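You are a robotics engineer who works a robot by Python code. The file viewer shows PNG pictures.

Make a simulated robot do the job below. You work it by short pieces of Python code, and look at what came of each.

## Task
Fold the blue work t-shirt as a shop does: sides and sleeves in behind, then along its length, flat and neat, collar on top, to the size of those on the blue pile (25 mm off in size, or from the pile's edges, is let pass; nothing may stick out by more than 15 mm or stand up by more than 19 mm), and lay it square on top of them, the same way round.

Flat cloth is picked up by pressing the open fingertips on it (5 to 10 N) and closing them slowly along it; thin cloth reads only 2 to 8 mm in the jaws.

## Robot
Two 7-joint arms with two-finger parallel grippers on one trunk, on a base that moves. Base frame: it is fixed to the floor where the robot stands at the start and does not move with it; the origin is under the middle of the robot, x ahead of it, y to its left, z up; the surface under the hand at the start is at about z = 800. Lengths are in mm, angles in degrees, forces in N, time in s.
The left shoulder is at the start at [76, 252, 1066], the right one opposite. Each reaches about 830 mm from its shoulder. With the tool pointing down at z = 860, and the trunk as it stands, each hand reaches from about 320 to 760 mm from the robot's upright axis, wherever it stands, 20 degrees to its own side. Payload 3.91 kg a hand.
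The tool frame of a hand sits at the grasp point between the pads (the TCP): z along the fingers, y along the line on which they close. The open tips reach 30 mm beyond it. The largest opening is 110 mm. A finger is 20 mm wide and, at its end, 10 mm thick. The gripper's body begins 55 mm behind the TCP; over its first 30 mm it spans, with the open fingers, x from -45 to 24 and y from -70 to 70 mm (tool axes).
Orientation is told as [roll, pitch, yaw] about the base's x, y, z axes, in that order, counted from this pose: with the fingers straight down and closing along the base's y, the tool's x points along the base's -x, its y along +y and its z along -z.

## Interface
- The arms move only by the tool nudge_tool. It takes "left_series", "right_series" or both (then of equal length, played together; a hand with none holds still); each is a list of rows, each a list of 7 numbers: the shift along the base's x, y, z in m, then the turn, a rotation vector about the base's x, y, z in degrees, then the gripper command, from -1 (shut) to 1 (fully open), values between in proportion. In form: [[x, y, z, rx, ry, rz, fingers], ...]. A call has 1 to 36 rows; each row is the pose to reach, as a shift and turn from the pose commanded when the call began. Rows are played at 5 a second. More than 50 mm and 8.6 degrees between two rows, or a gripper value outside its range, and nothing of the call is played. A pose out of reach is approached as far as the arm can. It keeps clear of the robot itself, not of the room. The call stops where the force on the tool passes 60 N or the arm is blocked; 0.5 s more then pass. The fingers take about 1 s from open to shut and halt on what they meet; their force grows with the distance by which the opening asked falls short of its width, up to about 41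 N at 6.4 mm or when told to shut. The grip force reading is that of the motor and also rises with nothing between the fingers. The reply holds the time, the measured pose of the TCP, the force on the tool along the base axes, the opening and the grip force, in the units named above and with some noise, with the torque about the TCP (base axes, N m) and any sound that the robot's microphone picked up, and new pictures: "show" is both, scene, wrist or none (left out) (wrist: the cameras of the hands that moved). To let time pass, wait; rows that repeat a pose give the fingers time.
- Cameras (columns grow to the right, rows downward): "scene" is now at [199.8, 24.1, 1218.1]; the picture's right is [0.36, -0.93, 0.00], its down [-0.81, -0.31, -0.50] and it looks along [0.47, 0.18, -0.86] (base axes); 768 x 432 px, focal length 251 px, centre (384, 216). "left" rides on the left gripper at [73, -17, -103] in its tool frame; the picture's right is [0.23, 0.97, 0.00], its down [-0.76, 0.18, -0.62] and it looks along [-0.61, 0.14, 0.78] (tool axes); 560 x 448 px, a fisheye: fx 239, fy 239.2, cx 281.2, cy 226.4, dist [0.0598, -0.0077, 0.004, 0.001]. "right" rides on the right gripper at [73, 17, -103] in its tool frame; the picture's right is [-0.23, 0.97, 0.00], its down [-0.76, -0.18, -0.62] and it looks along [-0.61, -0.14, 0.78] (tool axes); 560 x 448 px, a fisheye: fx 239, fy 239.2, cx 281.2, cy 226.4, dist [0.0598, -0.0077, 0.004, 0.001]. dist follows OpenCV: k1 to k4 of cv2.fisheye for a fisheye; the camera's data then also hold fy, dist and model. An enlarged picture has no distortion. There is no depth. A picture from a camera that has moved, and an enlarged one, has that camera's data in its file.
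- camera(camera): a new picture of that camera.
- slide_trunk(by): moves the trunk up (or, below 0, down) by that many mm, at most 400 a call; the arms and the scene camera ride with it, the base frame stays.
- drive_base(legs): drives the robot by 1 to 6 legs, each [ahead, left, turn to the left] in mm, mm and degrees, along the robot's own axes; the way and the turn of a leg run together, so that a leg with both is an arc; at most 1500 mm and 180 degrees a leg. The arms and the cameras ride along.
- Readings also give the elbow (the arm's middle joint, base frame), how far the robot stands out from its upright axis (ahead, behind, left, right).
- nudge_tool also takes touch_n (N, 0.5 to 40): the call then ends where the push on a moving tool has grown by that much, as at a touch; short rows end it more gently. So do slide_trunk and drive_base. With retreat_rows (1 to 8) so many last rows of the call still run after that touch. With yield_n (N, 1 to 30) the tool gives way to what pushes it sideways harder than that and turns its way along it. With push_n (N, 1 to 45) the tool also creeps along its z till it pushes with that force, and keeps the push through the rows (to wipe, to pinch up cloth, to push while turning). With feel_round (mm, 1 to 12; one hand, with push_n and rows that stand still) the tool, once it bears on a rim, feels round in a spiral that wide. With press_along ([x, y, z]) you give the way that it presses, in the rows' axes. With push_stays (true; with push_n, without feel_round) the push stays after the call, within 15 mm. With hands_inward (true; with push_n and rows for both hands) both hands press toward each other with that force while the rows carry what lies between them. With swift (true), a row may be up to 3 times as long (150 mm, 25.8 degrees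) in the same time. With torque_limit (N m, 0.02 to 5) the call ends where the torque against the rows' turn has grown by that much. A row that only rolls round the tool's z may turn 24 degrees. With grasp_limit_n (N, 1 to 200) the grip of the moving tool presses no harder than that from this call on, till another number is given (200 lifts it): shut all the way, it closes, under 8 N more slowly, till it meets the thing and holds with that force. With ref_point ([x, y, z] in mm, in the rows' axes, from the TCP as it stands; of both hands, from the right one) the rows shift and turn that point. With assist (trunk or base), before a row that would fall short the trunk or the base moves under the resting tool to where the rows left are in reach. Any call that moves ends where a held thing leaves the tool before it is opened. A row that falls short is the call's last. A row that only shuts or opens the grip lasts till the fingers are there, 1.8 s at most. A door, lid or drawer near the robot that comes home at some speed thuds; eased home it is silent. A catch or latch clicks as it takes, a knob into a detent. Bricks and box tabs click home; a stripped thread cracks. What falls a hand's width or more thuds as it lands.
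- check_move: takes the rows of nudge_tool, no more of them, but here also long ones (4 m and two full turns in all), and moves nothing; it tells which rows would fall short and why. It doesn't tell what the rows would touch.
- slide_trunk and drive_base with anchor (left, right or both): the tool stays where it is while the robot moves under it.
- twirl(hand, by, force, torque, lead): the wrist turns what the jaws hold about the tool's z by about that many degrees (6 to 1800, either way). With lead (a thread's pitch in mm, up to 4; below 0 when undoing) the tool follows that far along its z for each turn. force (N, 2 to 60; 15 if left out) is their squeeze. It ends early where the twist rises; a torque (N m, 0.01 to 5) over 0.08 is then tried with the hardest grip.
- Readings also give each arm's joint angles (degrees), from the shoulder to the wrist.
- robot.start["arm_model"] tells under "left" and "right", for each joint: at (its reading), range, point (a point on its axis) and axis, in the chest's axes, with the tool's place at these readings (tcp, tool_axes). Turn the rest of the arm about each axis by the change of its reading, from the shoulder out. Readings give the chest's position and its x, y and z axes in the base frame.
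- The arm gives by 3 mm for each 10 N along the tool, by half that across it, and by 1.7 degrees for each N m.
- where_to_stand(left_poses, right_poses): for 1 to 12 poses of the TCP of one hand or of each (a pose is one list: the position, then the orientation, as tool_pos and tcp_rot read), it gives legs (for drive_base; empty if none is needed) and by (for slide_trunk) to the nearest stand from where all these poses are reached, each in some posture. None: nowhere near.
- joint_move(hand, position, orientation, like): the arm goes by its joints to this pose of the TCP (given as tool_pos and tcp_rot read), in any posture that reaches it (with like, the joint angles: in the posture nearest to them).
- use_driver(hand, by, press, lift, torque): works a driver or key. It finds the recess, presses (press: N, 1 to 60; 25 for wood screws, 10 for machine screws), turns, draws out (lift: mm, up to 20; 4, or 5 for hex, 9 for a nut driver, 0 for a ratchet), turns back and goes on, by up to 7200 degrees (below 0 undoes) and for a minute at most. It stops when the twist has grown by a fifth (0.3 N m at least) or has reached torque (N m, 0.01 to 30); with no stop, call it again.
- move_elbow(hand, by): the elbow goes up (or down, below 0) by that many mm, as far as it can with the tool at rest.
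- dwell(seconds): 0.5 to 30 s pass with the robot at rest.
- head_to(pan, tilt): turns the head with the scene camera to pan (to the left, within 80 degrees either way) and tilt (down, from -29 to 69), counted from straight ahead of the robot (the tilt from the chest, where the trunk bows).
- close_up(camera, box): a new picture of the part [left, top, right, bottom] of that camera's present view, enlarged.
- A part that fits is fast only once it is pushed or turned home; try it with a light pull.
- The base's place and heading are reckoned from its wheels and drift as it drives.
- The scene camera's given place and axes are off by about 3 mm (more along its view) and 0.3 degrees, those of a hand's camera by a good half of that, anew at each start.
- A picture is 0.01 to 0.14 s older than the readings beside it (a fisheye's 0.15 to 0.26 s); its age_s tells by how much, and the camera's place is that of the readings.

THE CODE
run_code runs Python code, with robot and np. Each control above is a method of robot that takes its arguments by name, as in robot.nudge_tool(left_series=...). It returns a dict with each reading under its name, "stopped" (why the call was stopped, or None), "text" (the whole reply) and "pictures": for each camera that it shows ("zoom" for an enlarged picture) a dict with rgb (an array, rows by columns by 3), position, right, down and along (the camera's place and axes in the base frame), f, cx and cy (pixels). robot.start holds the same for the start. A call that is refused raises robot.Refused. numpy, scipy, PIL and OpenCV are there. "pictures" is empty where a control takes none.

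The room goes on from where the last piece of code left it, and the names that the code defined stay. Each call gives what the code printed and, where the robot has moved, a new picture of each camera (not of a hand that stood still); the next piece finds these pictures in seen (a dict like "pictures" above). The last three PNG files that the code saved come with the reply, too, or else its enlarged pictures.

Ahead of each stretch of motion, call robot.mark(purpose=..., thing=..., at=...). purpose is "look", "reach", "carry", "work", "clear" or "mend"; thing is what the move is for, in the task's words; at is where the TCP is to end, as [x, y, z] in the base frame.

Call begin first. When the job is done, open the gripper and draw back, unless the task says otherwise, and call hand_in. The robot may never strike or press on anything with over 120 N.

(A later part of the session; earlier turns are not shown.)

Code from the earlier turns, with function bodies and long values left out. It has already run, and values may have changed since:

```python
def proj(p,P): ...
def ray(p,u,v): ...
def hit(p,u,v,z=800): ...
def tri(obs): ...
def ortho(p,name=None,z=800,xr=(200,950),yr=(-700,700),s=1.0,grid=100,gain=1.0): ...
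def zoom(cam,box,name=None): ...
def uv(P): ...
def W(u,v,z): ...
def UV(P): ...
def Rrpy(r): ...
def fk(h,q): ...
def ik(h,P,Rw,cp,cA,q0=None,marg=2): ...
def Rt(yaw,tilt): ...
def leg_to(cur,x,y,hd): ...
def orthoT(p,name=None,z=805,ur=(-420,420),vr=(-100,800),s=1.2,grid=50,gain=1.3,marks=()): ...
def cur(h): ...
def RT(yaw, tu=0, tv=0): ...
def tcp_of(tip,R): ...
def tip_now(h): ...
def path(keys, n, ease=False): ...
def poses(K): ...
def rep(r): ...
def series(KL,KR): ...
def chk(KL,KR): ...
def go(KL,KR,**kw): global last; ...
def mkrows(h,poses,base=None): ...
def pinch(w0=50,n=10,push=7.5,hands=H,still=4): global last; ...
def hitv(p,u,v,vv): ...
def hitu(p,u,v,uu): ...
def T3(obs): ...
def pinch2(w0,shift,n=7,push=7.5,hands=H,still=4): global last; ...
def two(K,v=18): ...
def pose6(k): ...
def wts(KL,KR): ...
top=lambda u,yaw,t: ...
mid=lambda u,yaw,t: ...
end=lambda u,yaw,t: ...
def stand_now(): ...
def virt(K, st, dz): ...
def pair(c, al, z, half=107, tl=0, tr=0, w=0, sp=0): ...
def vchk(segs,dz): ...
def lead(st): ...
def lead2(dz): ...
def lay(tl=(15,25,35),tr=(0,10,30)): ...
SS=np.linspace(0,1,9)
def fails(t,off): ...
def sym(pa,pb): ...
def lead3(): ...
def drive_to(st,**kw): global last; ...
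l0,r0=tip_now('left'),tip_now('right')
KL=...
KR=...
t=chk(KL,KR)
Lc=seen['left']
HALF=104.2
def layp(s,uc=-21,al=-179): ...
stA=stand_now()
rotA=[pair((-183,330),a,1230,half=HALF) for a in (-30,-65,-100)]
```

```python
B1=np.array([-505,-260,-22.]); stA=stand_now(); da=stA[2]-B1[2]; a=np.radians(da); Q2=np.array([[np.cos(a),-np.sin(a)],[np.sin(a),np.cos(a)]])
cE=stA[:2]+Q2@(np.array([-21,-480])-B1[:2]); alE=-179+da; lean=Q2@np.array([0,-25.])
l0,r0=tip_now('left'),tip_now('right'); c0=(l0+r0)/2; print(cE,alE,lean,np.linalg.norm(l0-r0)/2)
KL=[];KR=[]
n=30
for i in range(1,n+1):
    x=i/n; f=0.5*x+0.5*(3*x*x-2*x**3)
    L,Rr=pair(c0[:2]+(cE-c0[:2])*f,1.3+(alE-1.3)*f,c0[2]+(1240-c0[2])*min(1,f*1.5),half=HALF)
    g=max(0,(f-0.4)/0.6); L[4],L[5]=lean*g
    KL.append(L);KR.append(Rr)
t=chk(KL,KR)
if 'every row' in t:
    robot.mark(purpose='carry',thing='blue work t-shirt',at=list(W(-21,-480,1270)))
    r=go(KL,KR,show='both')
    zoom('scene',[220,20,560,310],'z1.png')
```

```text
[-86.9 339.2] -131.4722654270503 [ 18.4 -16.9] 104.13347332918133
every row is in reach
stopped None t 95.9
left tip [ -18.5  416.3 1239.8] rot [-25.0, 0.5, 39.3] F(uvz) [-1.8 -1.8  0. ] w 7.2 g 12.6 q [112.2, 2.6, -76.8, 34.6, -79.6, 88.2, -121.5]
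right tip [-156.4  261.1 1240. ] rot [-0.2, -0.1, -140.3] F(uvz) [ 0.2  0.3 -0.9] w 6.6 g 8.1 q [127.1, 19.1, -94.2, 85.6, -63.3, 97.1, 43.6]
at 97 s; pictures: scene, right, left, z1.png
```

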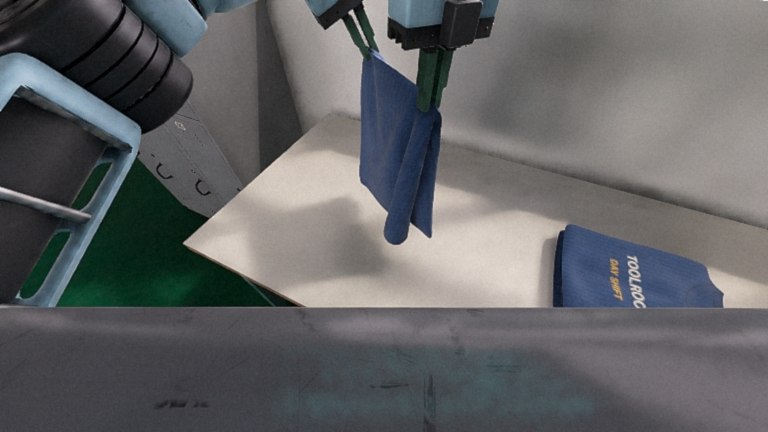

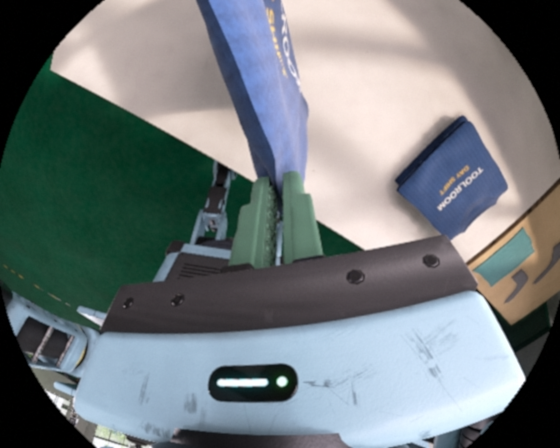

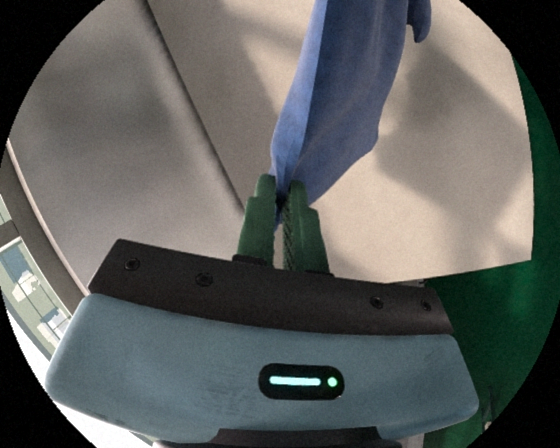

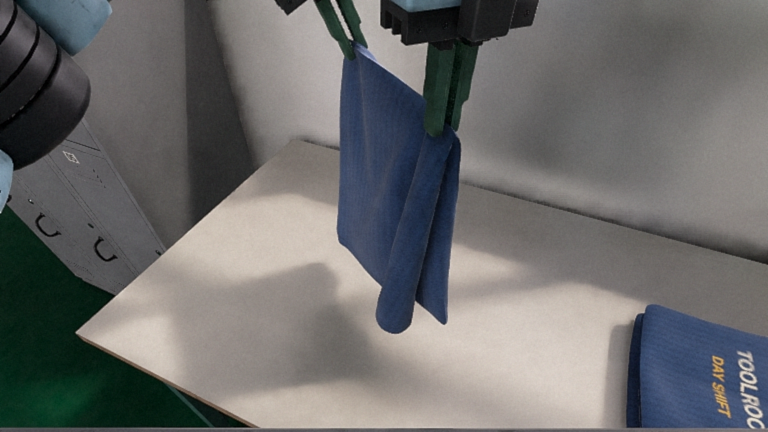

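```python
robot.mark(purpose='carry',thing='blue work t-shirt',at=list(W(-21,-480,1270)))
r=drive_to(B1)
print(r['text'][-300:])
S4=robot.camera(camera='scene')['pictures']['scene']
Z4=zoom('scene',[200,60,560,310],'z1.png')
R4=robot.camera(camera='right')['pictures']['right']; L4=robot.camera(camera='left')['pictures']['left']
orthoT(Z4,'o1.png',z=857,ur=(-220,200),vr=(-560,-60),s=2,grid=20)
orthoT(L4,'o2.png',z=857,ur=(-220,200),vr=(-560,-60),s=2,grid=20,gain=1);
```

```text
leg [  60.7 -404.3  -47.5]
stopped None t 101.4
left tip [  80.6 -486.6 1239.7] rot [-24.9, 0.5, -8.1] F(uvz) [-2.5 -0.  -0.2] w 7.2 g 11.3 q [112.2, 2.7, -76.8, 34.6, -79.6, 88.2, -121.5]
right tip [-127.  -490.4 1239.9] rot [-0.2, -0.1, 172.3] F(uvz) [ 0.1  0.3 -0.6] w 6.2 g 6.7 q [127.1, 19.1, -94.2, 85.6, -63.3, 97.1, 43.6]
stand [-506.2 -264.3  -22.6]
5.0, 1408.0]
trunk travel left (down, up): [-508.0, 6.0]
robot x, y, heading: [86.3, -405.4, -31.7]
stands out: [660.0, 280.0, 320.0, 400.0]
chest position: [75.6, -402.4, 1258.1]
chest axes: [[0.8441, -0.5152, -0.1484], [0.521, 0.8535, 0.0003], [0.1266, -0.0776, 0.9889]]
head pan, tilt: [0.0, 52.0]
at 103 s; pictures: scene, right, left, z1.png, o1.png, o2.png
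```

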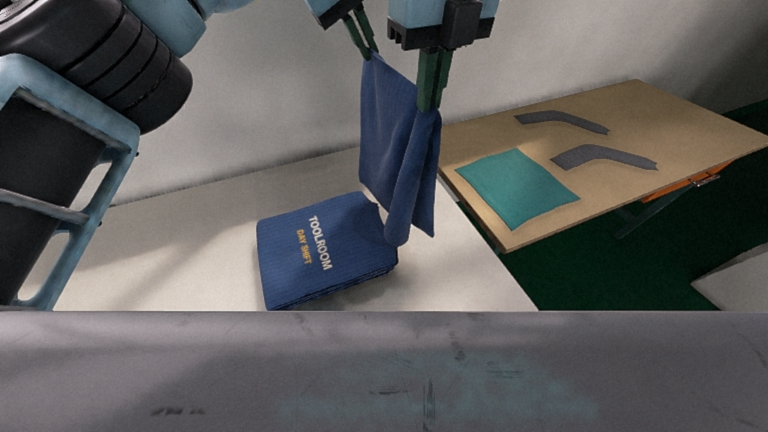

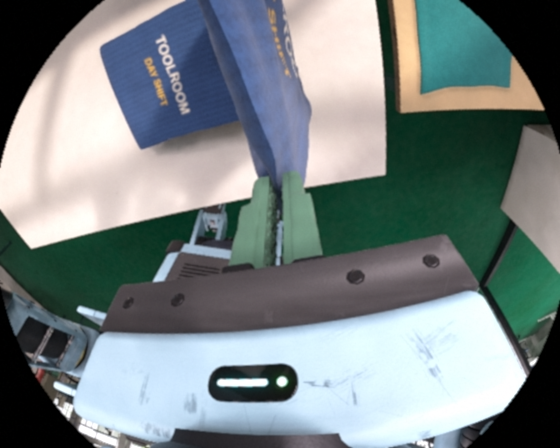

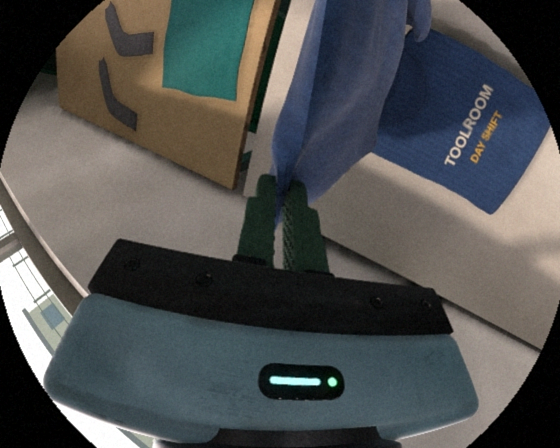

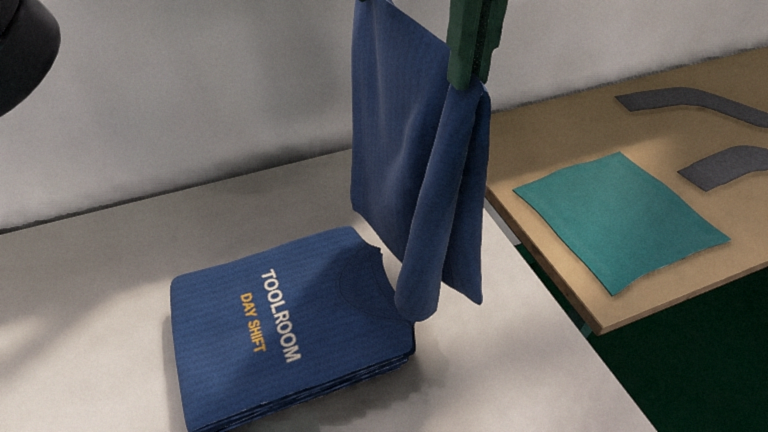

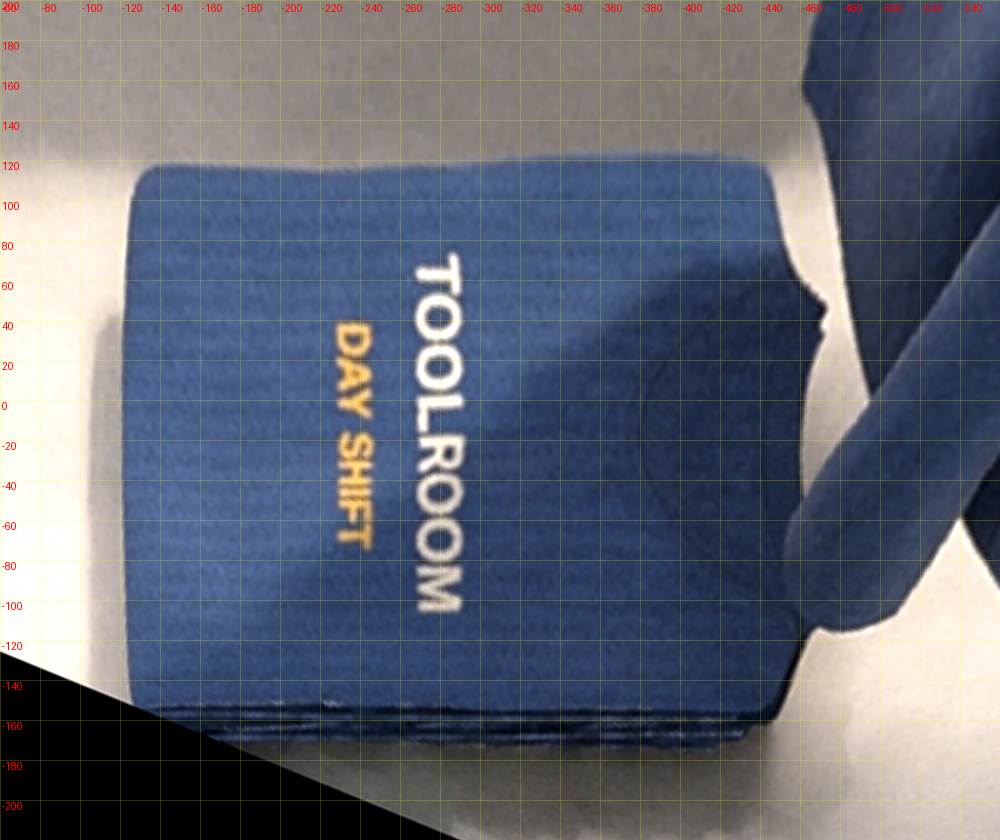

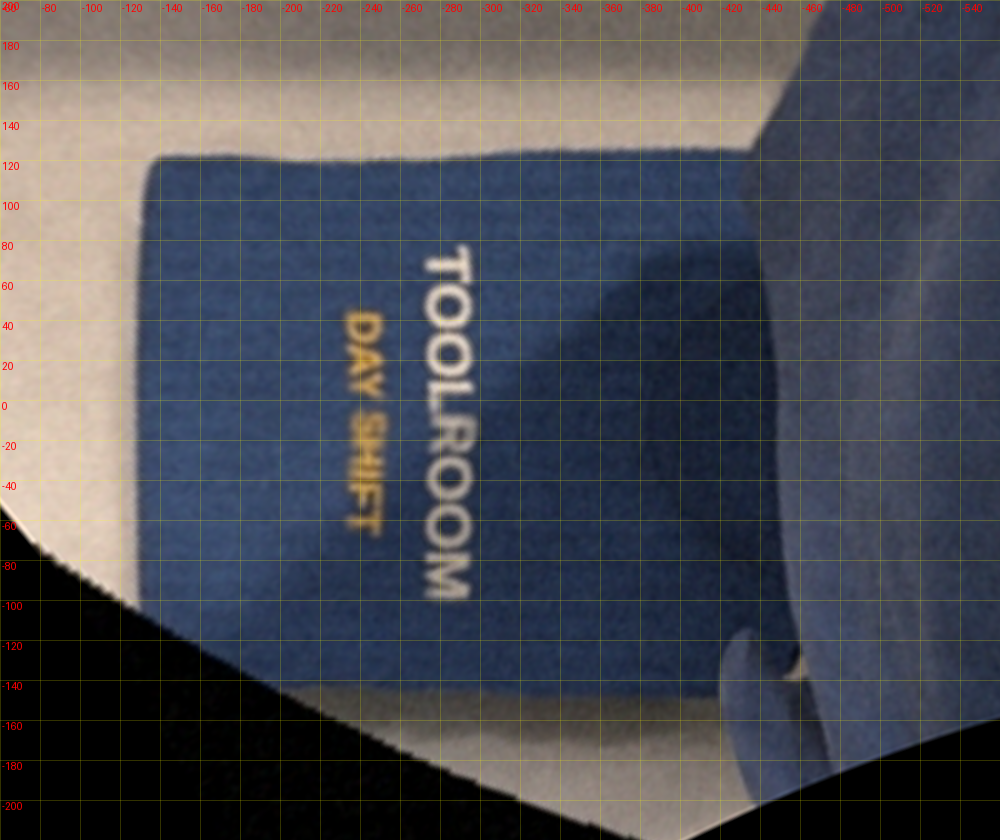

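```python
print('far hem',T3([(Z4,352,208),(L4,378,148)]))
print('near hem',T3([(Z4,400,305),(L4,427,35)]),T3([(Z4,414,321),(L4,419,42)]))
print('near shoulder',hitu(Z4,481,304,-150),hitu(Z4,481,304,-130))
print('T',T3([(Z4,268,273),(L4,449,160)]))
Zl=zoom('left',[290,0,470,210],'z1.png')
Zs2=zoom('scene',[340,150,460,260],'z2.png')
Zr2=zoom('right',[170,0,350,200],'z3.png')
```

```text
far hem (array([  95.7, -437. ,  922.6]), array([6.1, 6.1]))
near hem (array([-116.5, -434. ,  926.5]), array([6.2, 6.2])) (array([-116.3, -448.5,  874.2]), array([14.8, 14.8]))
near shoulder [-150.  -554.   907.8] [-130.  -572.6  869.1]
T (array([  68.5, -282.2,  851.6]), array([3., 3.]))
at 104 s; pictures: z1.png, z2.png, z3.png
```

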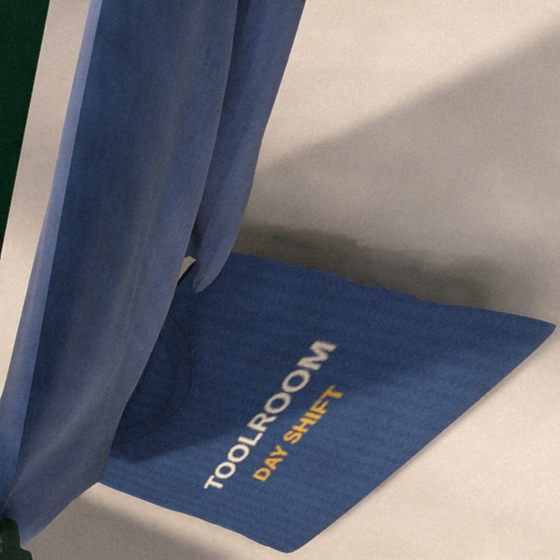

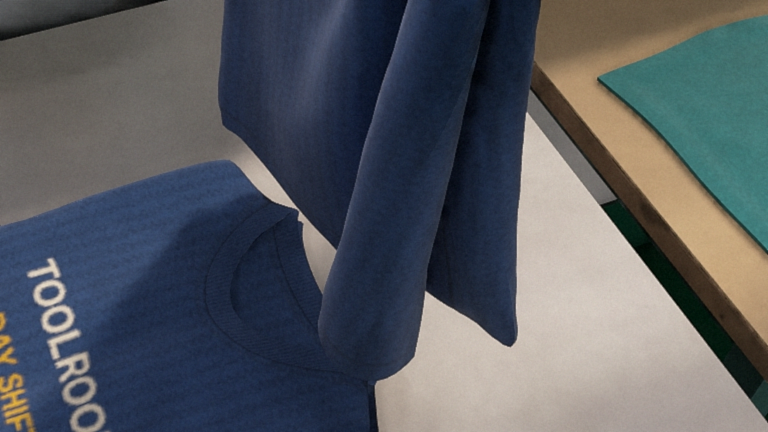

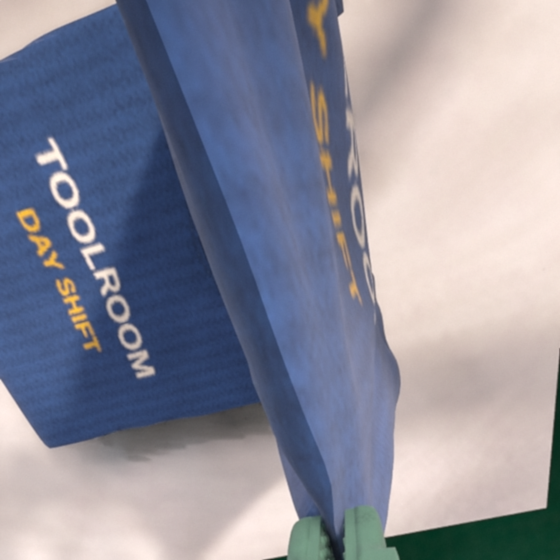

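```python
l0,r0=tip_now('left'),tip_now('right'); c0=(l0+r0)/2
def laykeys(keys,n):
    # keys: (u,v,z,alpha,tl,tr,width)
    K=path(keys,n); P=[pair(k[:2],k[3],k[2],half=HALF,tl=k[4],tr=k[5],w=k[6]) for k in K]
    return [p[0] for p in P],[p[1] for p in P]
KL,KR=laykeys([[*c0,-179,25,0,0],[-15,-494,1195,-180,27,0,0],[-14,-490,1170,-180,28,0,0],[-14,-445,1160,-180,29,0,0],[-14,-385,1140,-180,30,0,0],[-14,-332,1099,-180,32,2,0],[-14,-290,1058,-180,33,4,0],[-14,-268,1036,-180,34,5,0]],[3,3,4,4,4,4,3])
t=chk(KL,KR)
if 'every row' in t:
    robot.mark(purpose='carry',thing='blue work t-shirt',at=list(W(-14,-268,1066)))
    r=go(KL,KR,show='both')
    Z5=zoom('scene',[180,100,480,315],'z1.png')
```

```text
every row is in reach
stopped None t 109.2
left tip [  90.4 -267.9 1035.6] rot [-33.8, 0.1, -9.1] F(uvz) [-2.7 -0.   0.7] w 7.0 g 11.7 q [83.7, 50.2, -74.1, 86.6, -80.2, 65.8, -126.5]
right tip [-118.3 -267.4 1036.1] rot [4.9, -0.1, 170.8] F(uvz) [0.4 0.2 0. ] w 6.2 g 6.8 q [112.1, -15.5, -104.5, 76.5, -74.5, 80.4, 66.3]
at 110 s; pictures: scene, right, left, z1.png
```

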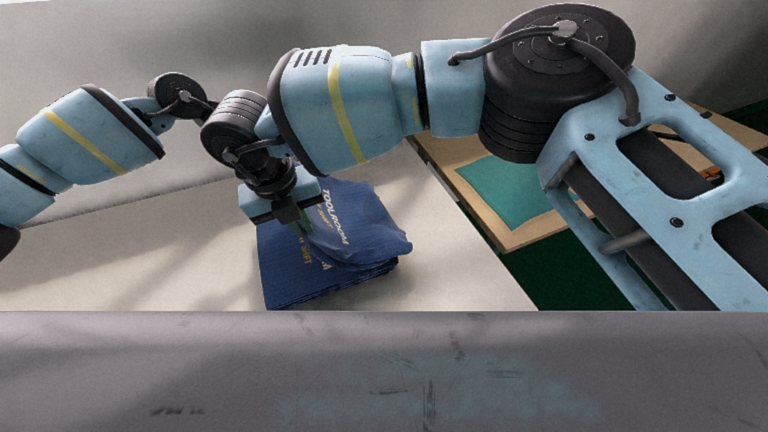

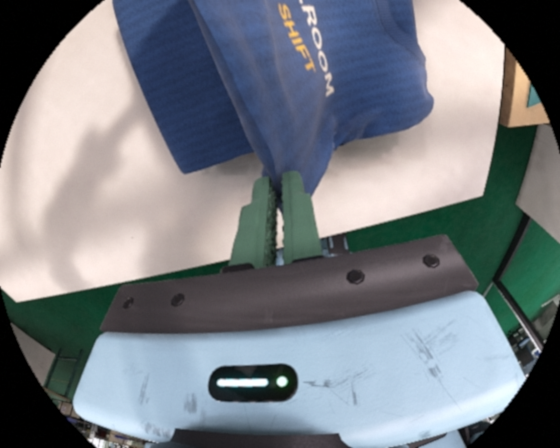

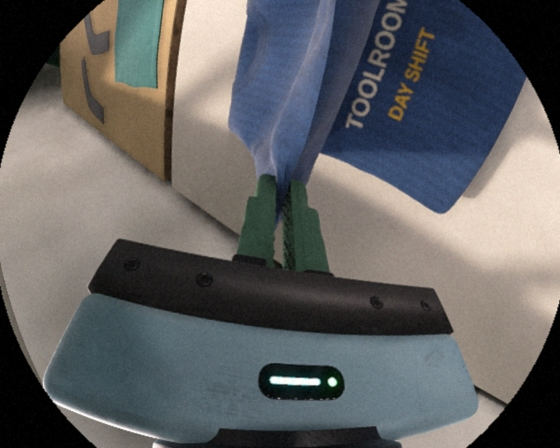

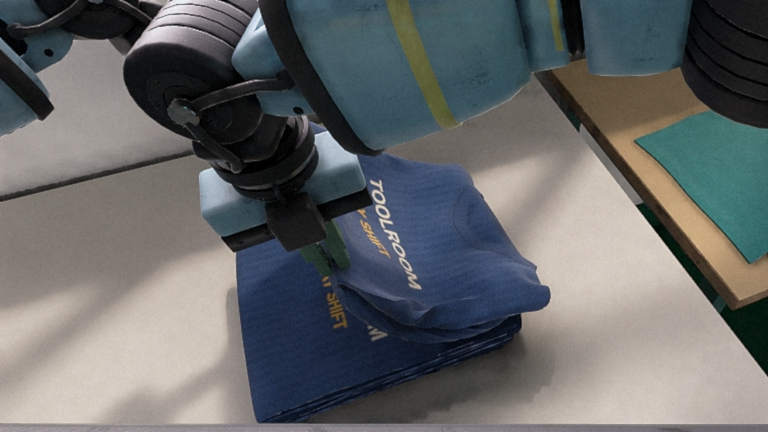

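```python
Z6=zoom('scene',[290,200,420,290],'z1.png')
rest=[[-14,-268,1036,-180,34,5,0],[-14,-200,968,-180,37,16,0],[-14,-162,915,-180,39,27,0],[-14,-142,884,-180,40,33,0],[-14,-112,900,-180,26,19,26]]
PR=[pair(k[:2],k[3],k[2],half=HALF,tl=k[4],tr=k[5],w=k[6]) for k in rest]
sn=stand_now()
for st in ([-495,-100,-15],[-495,-70,-15],[-495,-40,-15],[-505,-20,-22]):
    st=np.array(st,float)
    segs=[(sn+(st-sn)*f,PR[:1]) for f in (0.25,0.5,0.75)]+[(st,PR)]
    print(st,vchk(segs,0))
```

```text
[-495. -100.  -15.] every row is in reach
[-495.  -70.  -15.] every row is in reach
[-495.  -40.  -15.] every row is in reach
[-505.  -20.  -22.] every row is in reach
at 110 s; pictures: scene, z1.png
```

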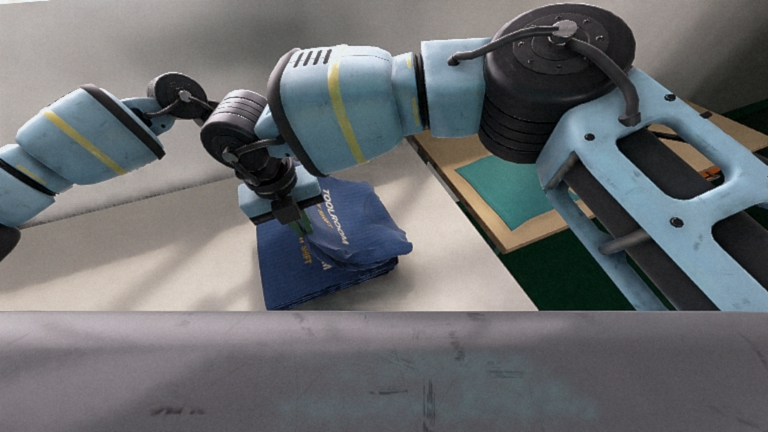

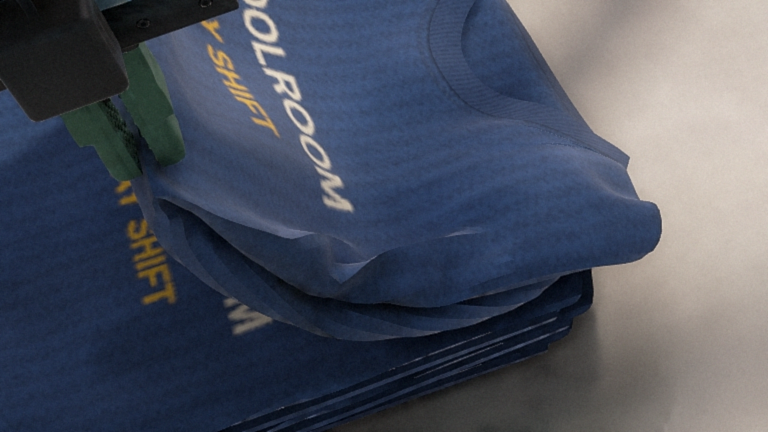

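```python
robot.mark(purpose='carry',thing='blue work t-shirt',at=list(W(-14,-142,914)))
r=drive_to([-500,-60,-18],anchor='both')
S5=robot.camera(camera='scene')['pictures']['scene']
Z5=zoom('scene',[300,130,560,315],'z1.png')
R5=robot.camera(camera='right')['pictures']['right']; L5=robot.camera(camera='left')['pictures']['left']
orthoT(R5,'o1.png',z=857,ur=(-220,200),vr=(-560,-60),s=1.5,grid=20,gain=1.2)
orthoT(L5,'o2.png',z=857,ur=(-220,200),vr=(-560,-60),s=1.5,grid=20,gain=1);
```

```text
leg [-65.1 193.9   4.6]
stopped None t 114.5
left tip [  90.2 -267.3 1035.8] rot [-33.8, -0.1, -8.7] F(uvz) [-3.1  0.1  0.3] w 7.0 g 11.7 q [89.9, 10.2, -78.0, 52.9, -84.9, 64.1, -124.6]
right tip [-118.9 -268.7 1035.7] rot [5.2, 0.0, 171.1] F(uvz) [ 0.7  0.  -0.3] w 6.2 g 7.8 q [115.9, 19.9, -111.1, 100.7, -79.1, 77.1, 58.8]
stand [-502.3  -65.7  -17.6]
at 115 s; pictures: scene, z1.png, o1.png, o2.png
```

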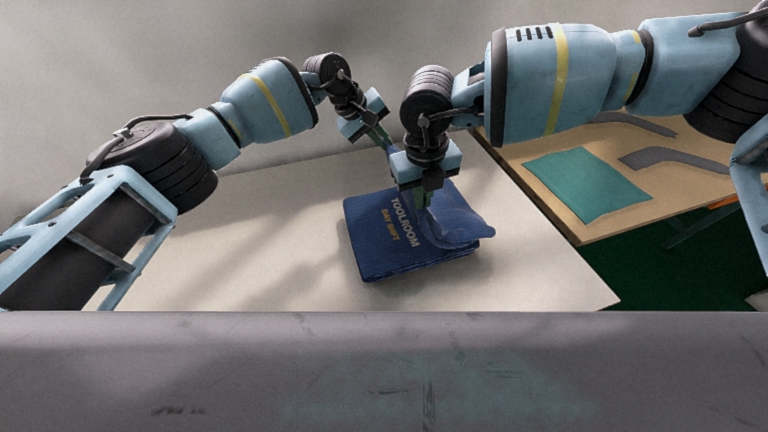

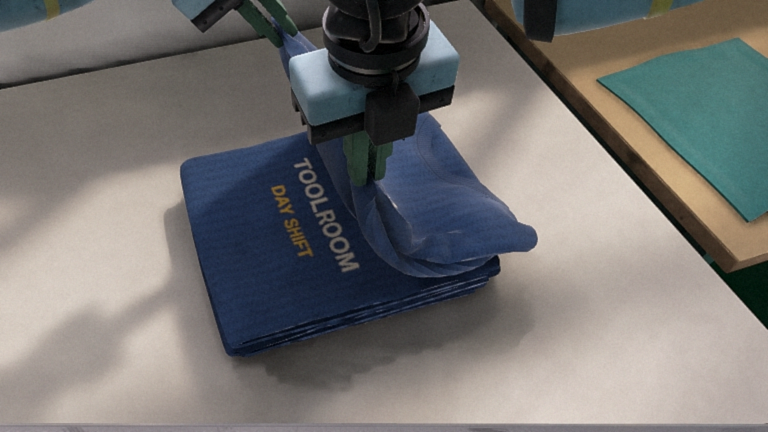

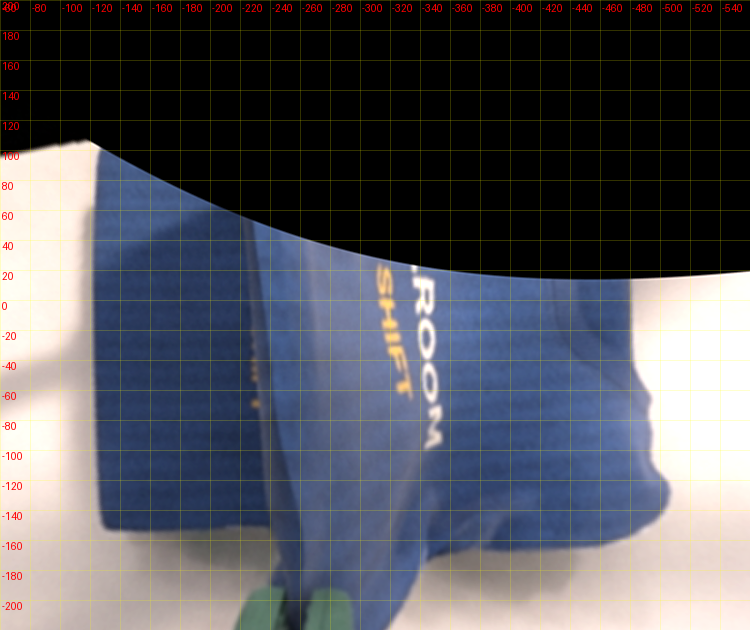

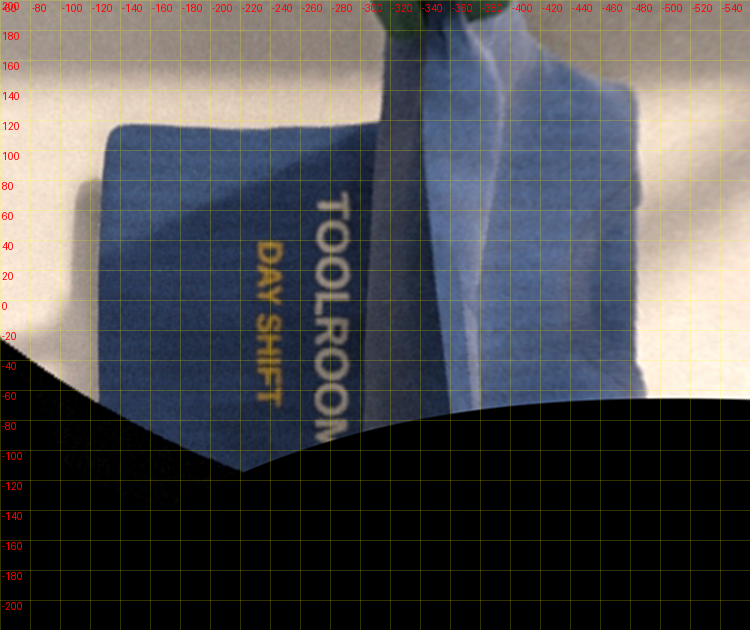

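```python
l0,r0=tip_now('left'),tip_now('right'); c0=(l0+r0)/2
KL,KR=laykeys([[*c0,-180,34,5,0],[-16,-200,972,-180,37,16,0],[-17,-162,919,-180,39,27,0],[-17,-143,884,-180,40,34,0]],[6,4,4])
t=chk(KL,KR)
if 'every row' in t:
    robot.mark(purpose='carry',thing='blue work t-shirt',at=list(W(-17,-125,908)))
    r=go(KL,KR,show='both'); p=r['pictures']
    Z5=zoom('scene',[310,150,530,310],'z1.png')
    orthoT(p['right'],'o1.png',z=880,ur=(-220,200),vr=(-560,-60),s=1.5,grid=20,gain=1.2)
    orthoT(p['left'],'o2.png',z=880,ur=(-220,200),vr=(-560,-60),s=1.5,grid=20,gain=1);
```

```text
every row is in reach
stopped None t 118.5
left tip [  86.6 -142.7  884.6] rot [-40.0, -0.2, -8.9] F(uvz) [-3.1 -0.4  0.8] w 7.0 g 11.4 q [70.1, 28.9, -75.0, 65.4, -82.6, 50.5, -140.5]
right tip [-121.1 -143.6  884.3] rot [34.0, 0.1, 170.9] F(uvz) [ 0.2 -0.3  0.1] w 6.0 g 6.6 q [87.4, -17.4, -113.0, 67.6, -104.0, 100.1, 71.5]
at 119 s; pictures: scene, right, left, z1.png, o1.png, o2.png
```

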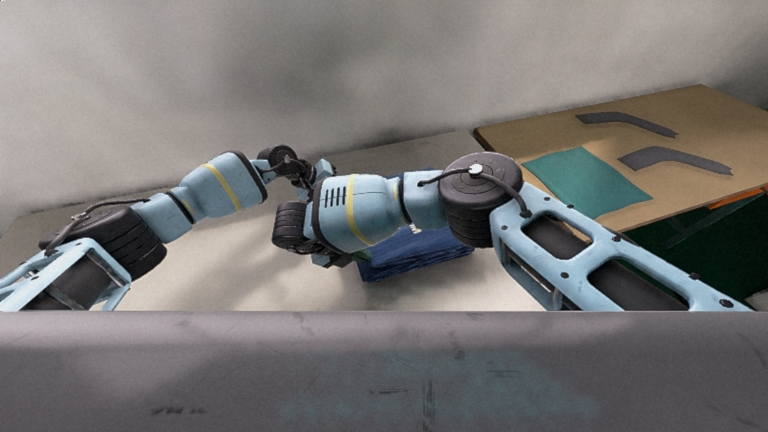

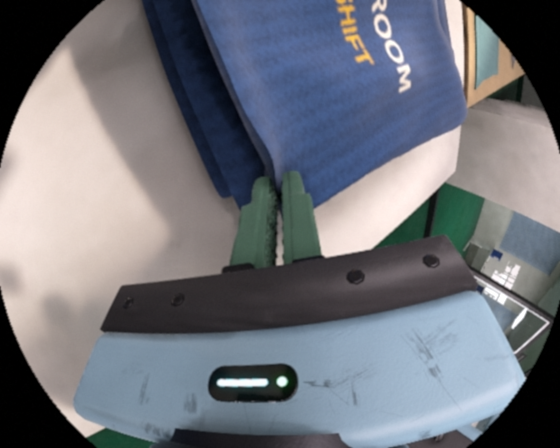

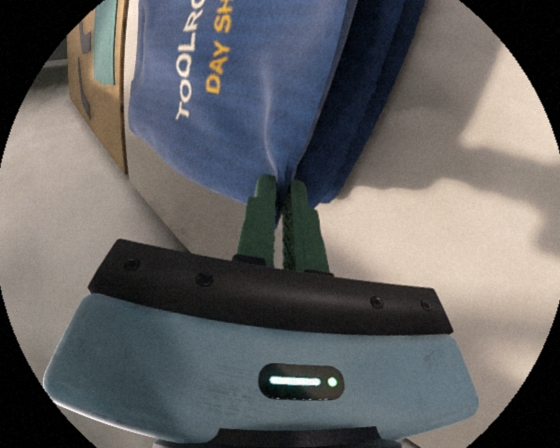

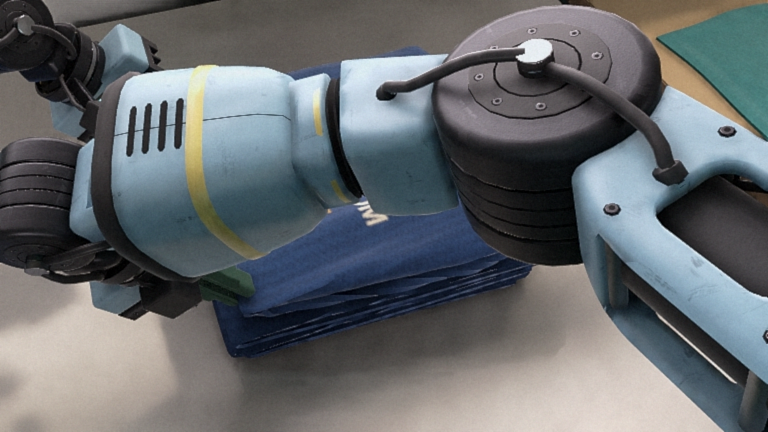

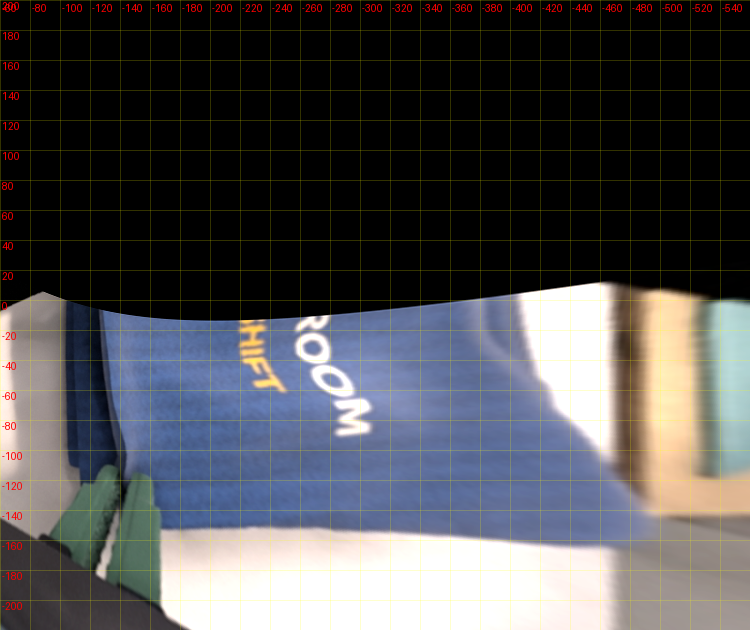

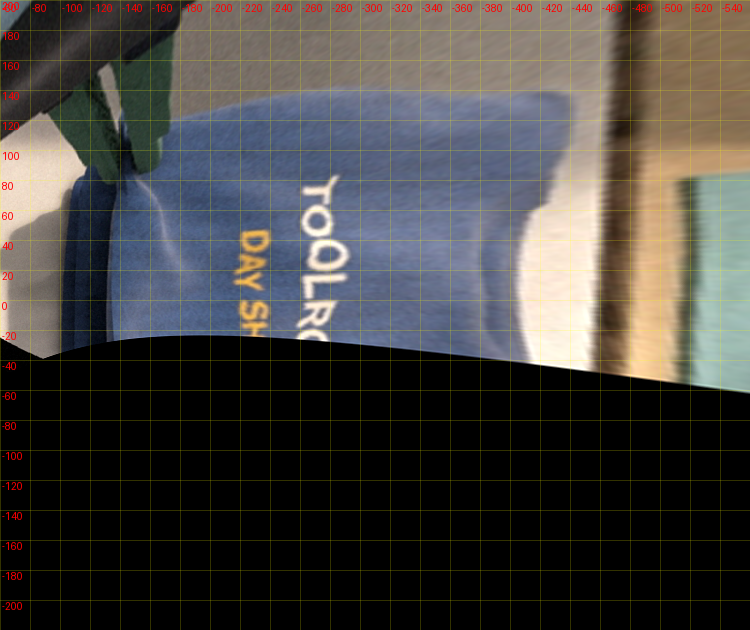

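```python
l0,r0=tip_now('left'),tip_now('right'); c0=(l0+r0)/2
KL,KR=laykeys([[*c0,-180,40,34,0],[-17,-140,884,-180,40,34,0],[-17,-138,886,-180,39,33,16],[-17,-134,890,-180,37,31,26],[-17,-102,900,-180,24,18,30],[-17,-95,940,-180,14,8,40],[-17,-110,1000,-180,5,0,50]],[1,2,2,4,2,3])
t=chk(KL,KR)
if 'every row' in t:
    robot.mark(purpose='clear',thing='blue work t-shirt',at=list(W(-17,-110,1030)))
    r=go(KL,KR,show='both'); p=r['pictures']
    Z5=zoom('scene',[320,150,520,300],'z1.png')
    orthoT(p['right'],'o1.png',z=885,ur=(-220,200),vr=(-560,-60),s=1.5,grid=20,gain=1.2)
    orthoT(p['left'],'o2.png',z=885,ur=(-220,200),vr=(-560,-60),s=1.5,grid=20,gain=1);
```

```text
every row is in reach
stopped None t 122.0
left tip [  86.5 -110.5  999. ] rot [-5.1, 0.5, -9.1] F(uvz) [-2.  -0.5  0.4] w 50.4 g 0.0 q [93.2, 20.8, -86.8, 64.4, -92.2, 84.8, -119.1]
right tip [-121.7 -109.4  999.9] rot [-0.1, -0.3, 170.8] F(uvz) [ 0.   0.4 -0.1] w 50.3 g 0.0 q [93.9, 2.1, -90.8, 90.7, -94.4, 89.1, 71.2]
at 122 s; pictures: scene, right, left, z1.png, o1.png, o2.png
```

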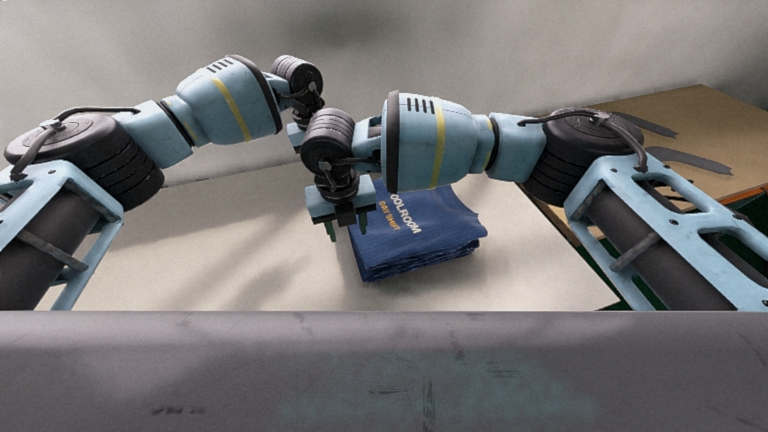

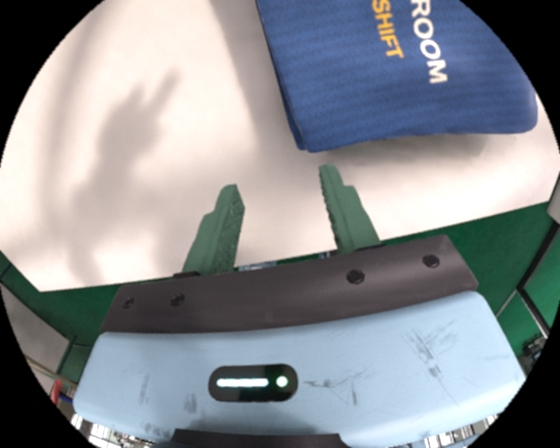

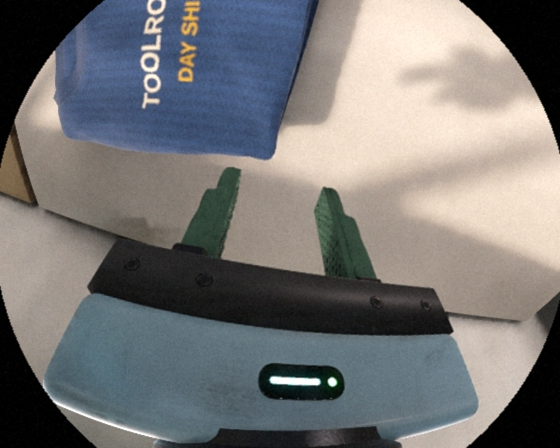

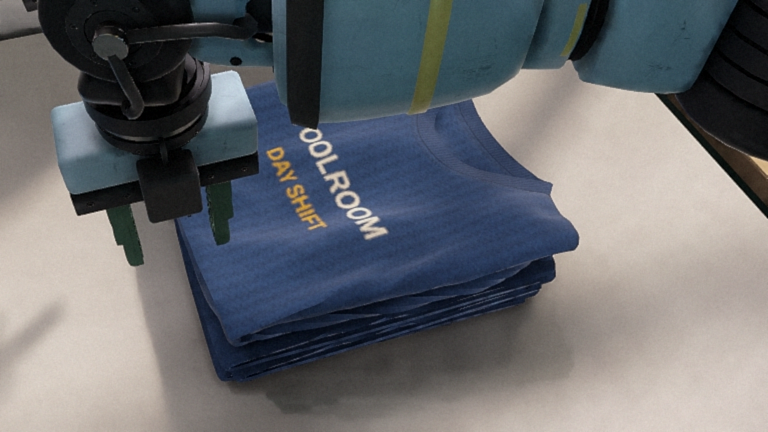

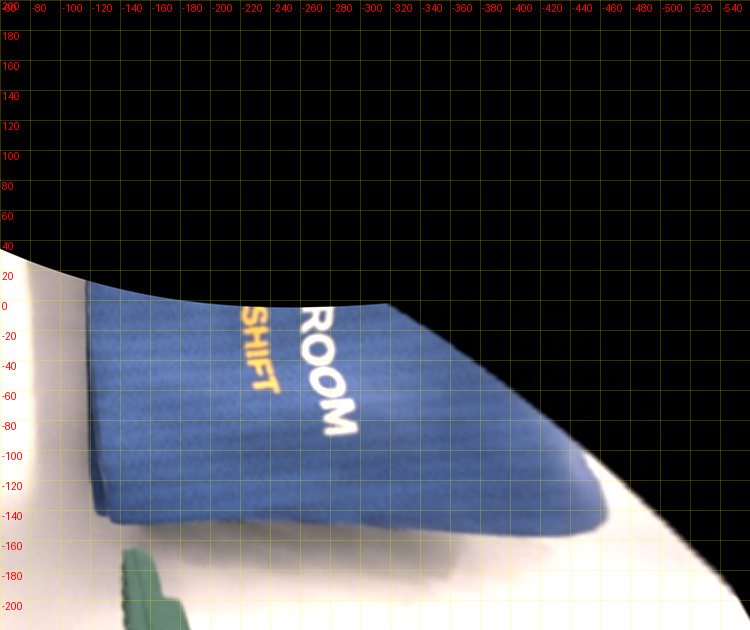

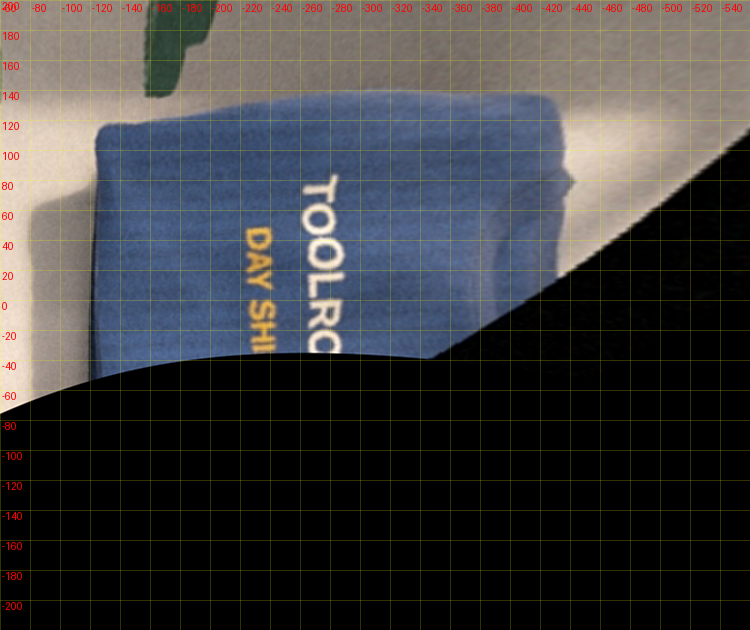

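```python
R6=seen['right']; L6=seen['left']; S6=Z5
Zr=zoom('right',[270,0,550,180],'z1.png')
Zl=zoom('left',[40,0,320,180],'z2.png')
Zs=zoom('scene',[350,205,500,290],'z3.png')
```

```text
at 122 s; pictures: z1.png, z2.png, z3.png
```

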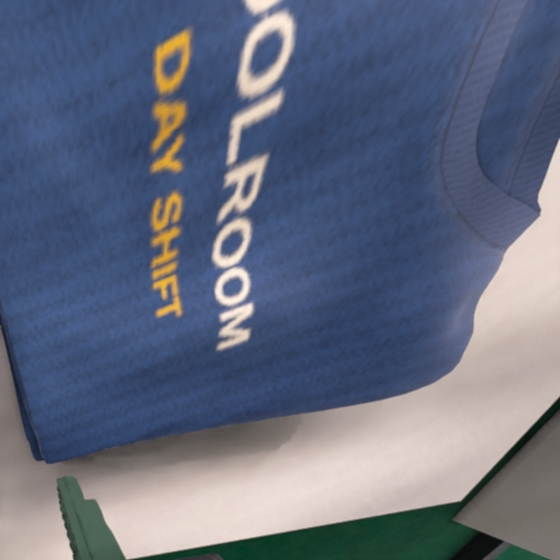

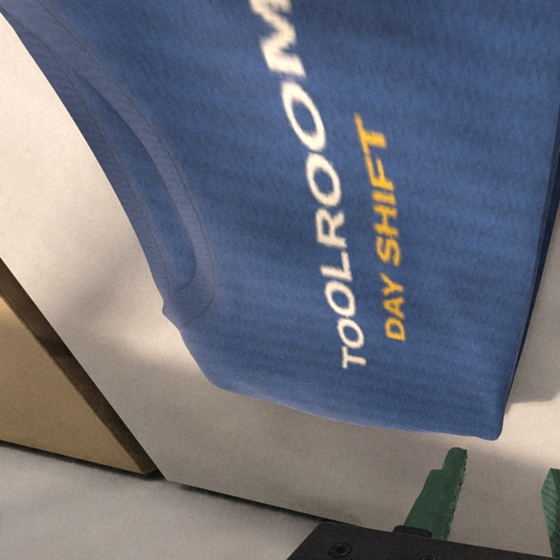

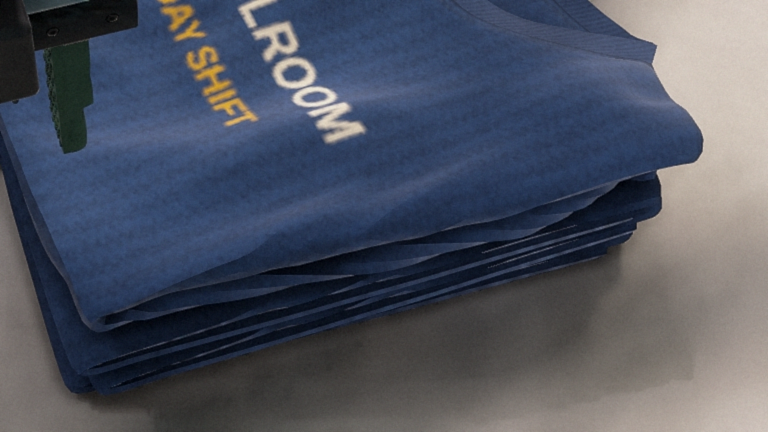

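```python
print('collar near',T3([(Zr,541,210),(Zs,657,44)]))
print('neck seam near',T3([(Zr,504,250),(Zs,652,64)]))
print('M bottom end',T3([(Zr,219,350),(Zs,329,144)]))
print('M top end',T3([(Zr,248,343),(Zs,364,131)]))
print('T(shift) top end',T3([(Zr,180,316),(Zs,257,121)]))
print('fold corner near',T3([(Zr,46,462),(Zs,92,329)]))
print('shoulder near',T3([(Zr,462,355),(Zs,701,150)]))
print('D top',T3([(Zr,188,31),(Zl,388,340)]))
print('T(shift) top end b',T3([(Zr,180,316),(Zl,356,115)]))
print('collar far',T3([(Zl,162,311),(S6,470,100)]))
for z in (870,880,890,900,910): print(z,'far sh',UV(hit(Zl,215,386,z)),'far mid',UV(hit(Zl,340,424,z)),'far fold',UV(hit(Zl,497,438,z)),'near sh',UV(hit(Zr,440,378,z)),'near mid',UV(hit(Zr,280,418,z)))
```

```text
collar near (array([ -61.8, -494.5,  854.4]), array([2., 2.]))
neck seam near (array([ -77.9, -479.4,  860.8]), array([2.4, 2.4]))
M bottom end (array([ -89.3, -276.8,  889.4]), array([0.8, 0.8]))
M top end (array([ -89.1, -295.6,  892. ]), array([1.3, 1.3]))
T(shift) top end (array([ -62.1, -247.3,  885.1]), array([1.3, 1.3]))
fold corner near (array([-148.4, -135. ,  882.4]), array([0.5, 0.5]))
shoulder near (array([-140.5, -469.2,  877.5]), array([3.8, 3.8]))
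D top (array([  52.9, -244. ,  866.7]), array([3.3, 3.3]))
T(shift) top end b (array([ -62.4, -250.5,  879.5]), array([1.8, 1.8]))
collar far (array([  82.2, -476.8,  852.3]), array([5.8, 5.8]))
870 far sh [ 143.8 -444.2  870. ] far mid [ 151.4 -309.2  870. ] far fold [ 119.6 -126.1  870. ] near sh [-157.5 -479.9  870. ] near mid [-161.7 -357.5  870. ]
880 far sh [ 138.9 -431.8  880. ] far mid [ 146.3 -301.9  880. ] far fold [ 115.6 -125.7  880. ] near sh [-153.3 -466.5  880. ] near mid [-157.4 -348.7  880. ]
890 far sh [ 134.  -419.3  890. ] far mid [ 141.1 -294.6  890. ] far fold [ 111.6 -125.3  890. ] near sh [-149.2 -453.   890. ] near mid [-153.  -339.9  890. ]
900 far sh [ 129.1 -406.9  900. ] far mid [ 135.9 -287.2  900. ] far fold [ 107.6 -124.9  900. ] near sh [-145.  -439.5  900. ] near mid [-148.7 -331.1  900. ]
910 far sh [ 124.2 -394.4  910. ] far mid [ 130.7 -279.9  910. ] far fold [ 103.6 -124.5  910. ] near sh [-140.9 -426.1  910. ] near mid [-144.4 -322.3  910. ]
at 122 s; pictures: none, as the robot has not moved
```

```python
ZR_a=zoom('right',[250,0,560,200]); ZL_a=zoom('left',[20,0,330,200])
KL=path([[*tip_now('left'),0,0,-5,50],[70,40,1020,0,0,-25,50]],[8])
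KR=path([[*tip_now('right'),-180,0,0,50],[-10,-330,1085,-180,0,0,50]],[8])
t=chk(KL,KR)
if 'every row' in t:
    robot.mark(purpose='clear',thing='blue work t-shirt',at=list(W(-10,-330,1115)))
    r=go(KL,KR,show='both'); p=r['pictures']
    S7=zoom('scene',[330,160,510,290],'z1.png')
    def boxfor(pic,ur,vr,zs=(800,900),pad=4):
        P=np.array([W(u,v,z) for u in np.linspace(*ur,5) for v in np.linspace(*vr,5) for z in zs]); q=proj(pic,P); q=q[q[:,0]>-999]
        h,w=pic['rgb'].shape[:2]
        return [max(0,q[:,0].min()-pad),max(0,q[:,1].min()-pad),min(w,q[:,0].max()+pad),min(h,q[:,1].max()+pad)]
    b=boxfor(p['right'],(-160,150),(-500,-115),(860,890)); print(b); R7=zoom('right',b,'z2.png')
    b=boxfor(p['left'],(-160,150),(-500,-115)); print(b); L7=zoom('left',b,'z3.png')
```

```text
every row is in reach
stopped None t 124.1
left tip [  71.4   40.2 1021.3] rot [-25.0, -0.4, -9.2] F(uvz) [-2.7 -0.6  0.8] w 50.4 g 0.0 q [86.4, 55.6, -78.4, 90.8, -81.2, 71.8, -130.6]
right tip [  -9.7 -330.4 1085.6] rot [0.1, 0.1, 170.8] F(uvz) [0.6 0.5 0.3] w 50.3 g 0.0 q [101.6, 17.6, -85.8, 68.5, -89.3, 95.7, 33.6]
[np.float64(101.19338883881281), 0, np.float64(405.4860632905244), np.float64(234.40558815539177)]
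[np.float64(76.38136439912648), 0, np.float64(289.5839596097675), np.float64(166.42430969655462)]
at 124 s; pictures: scene, right, left, z1.png, z2.png, z3.png
```

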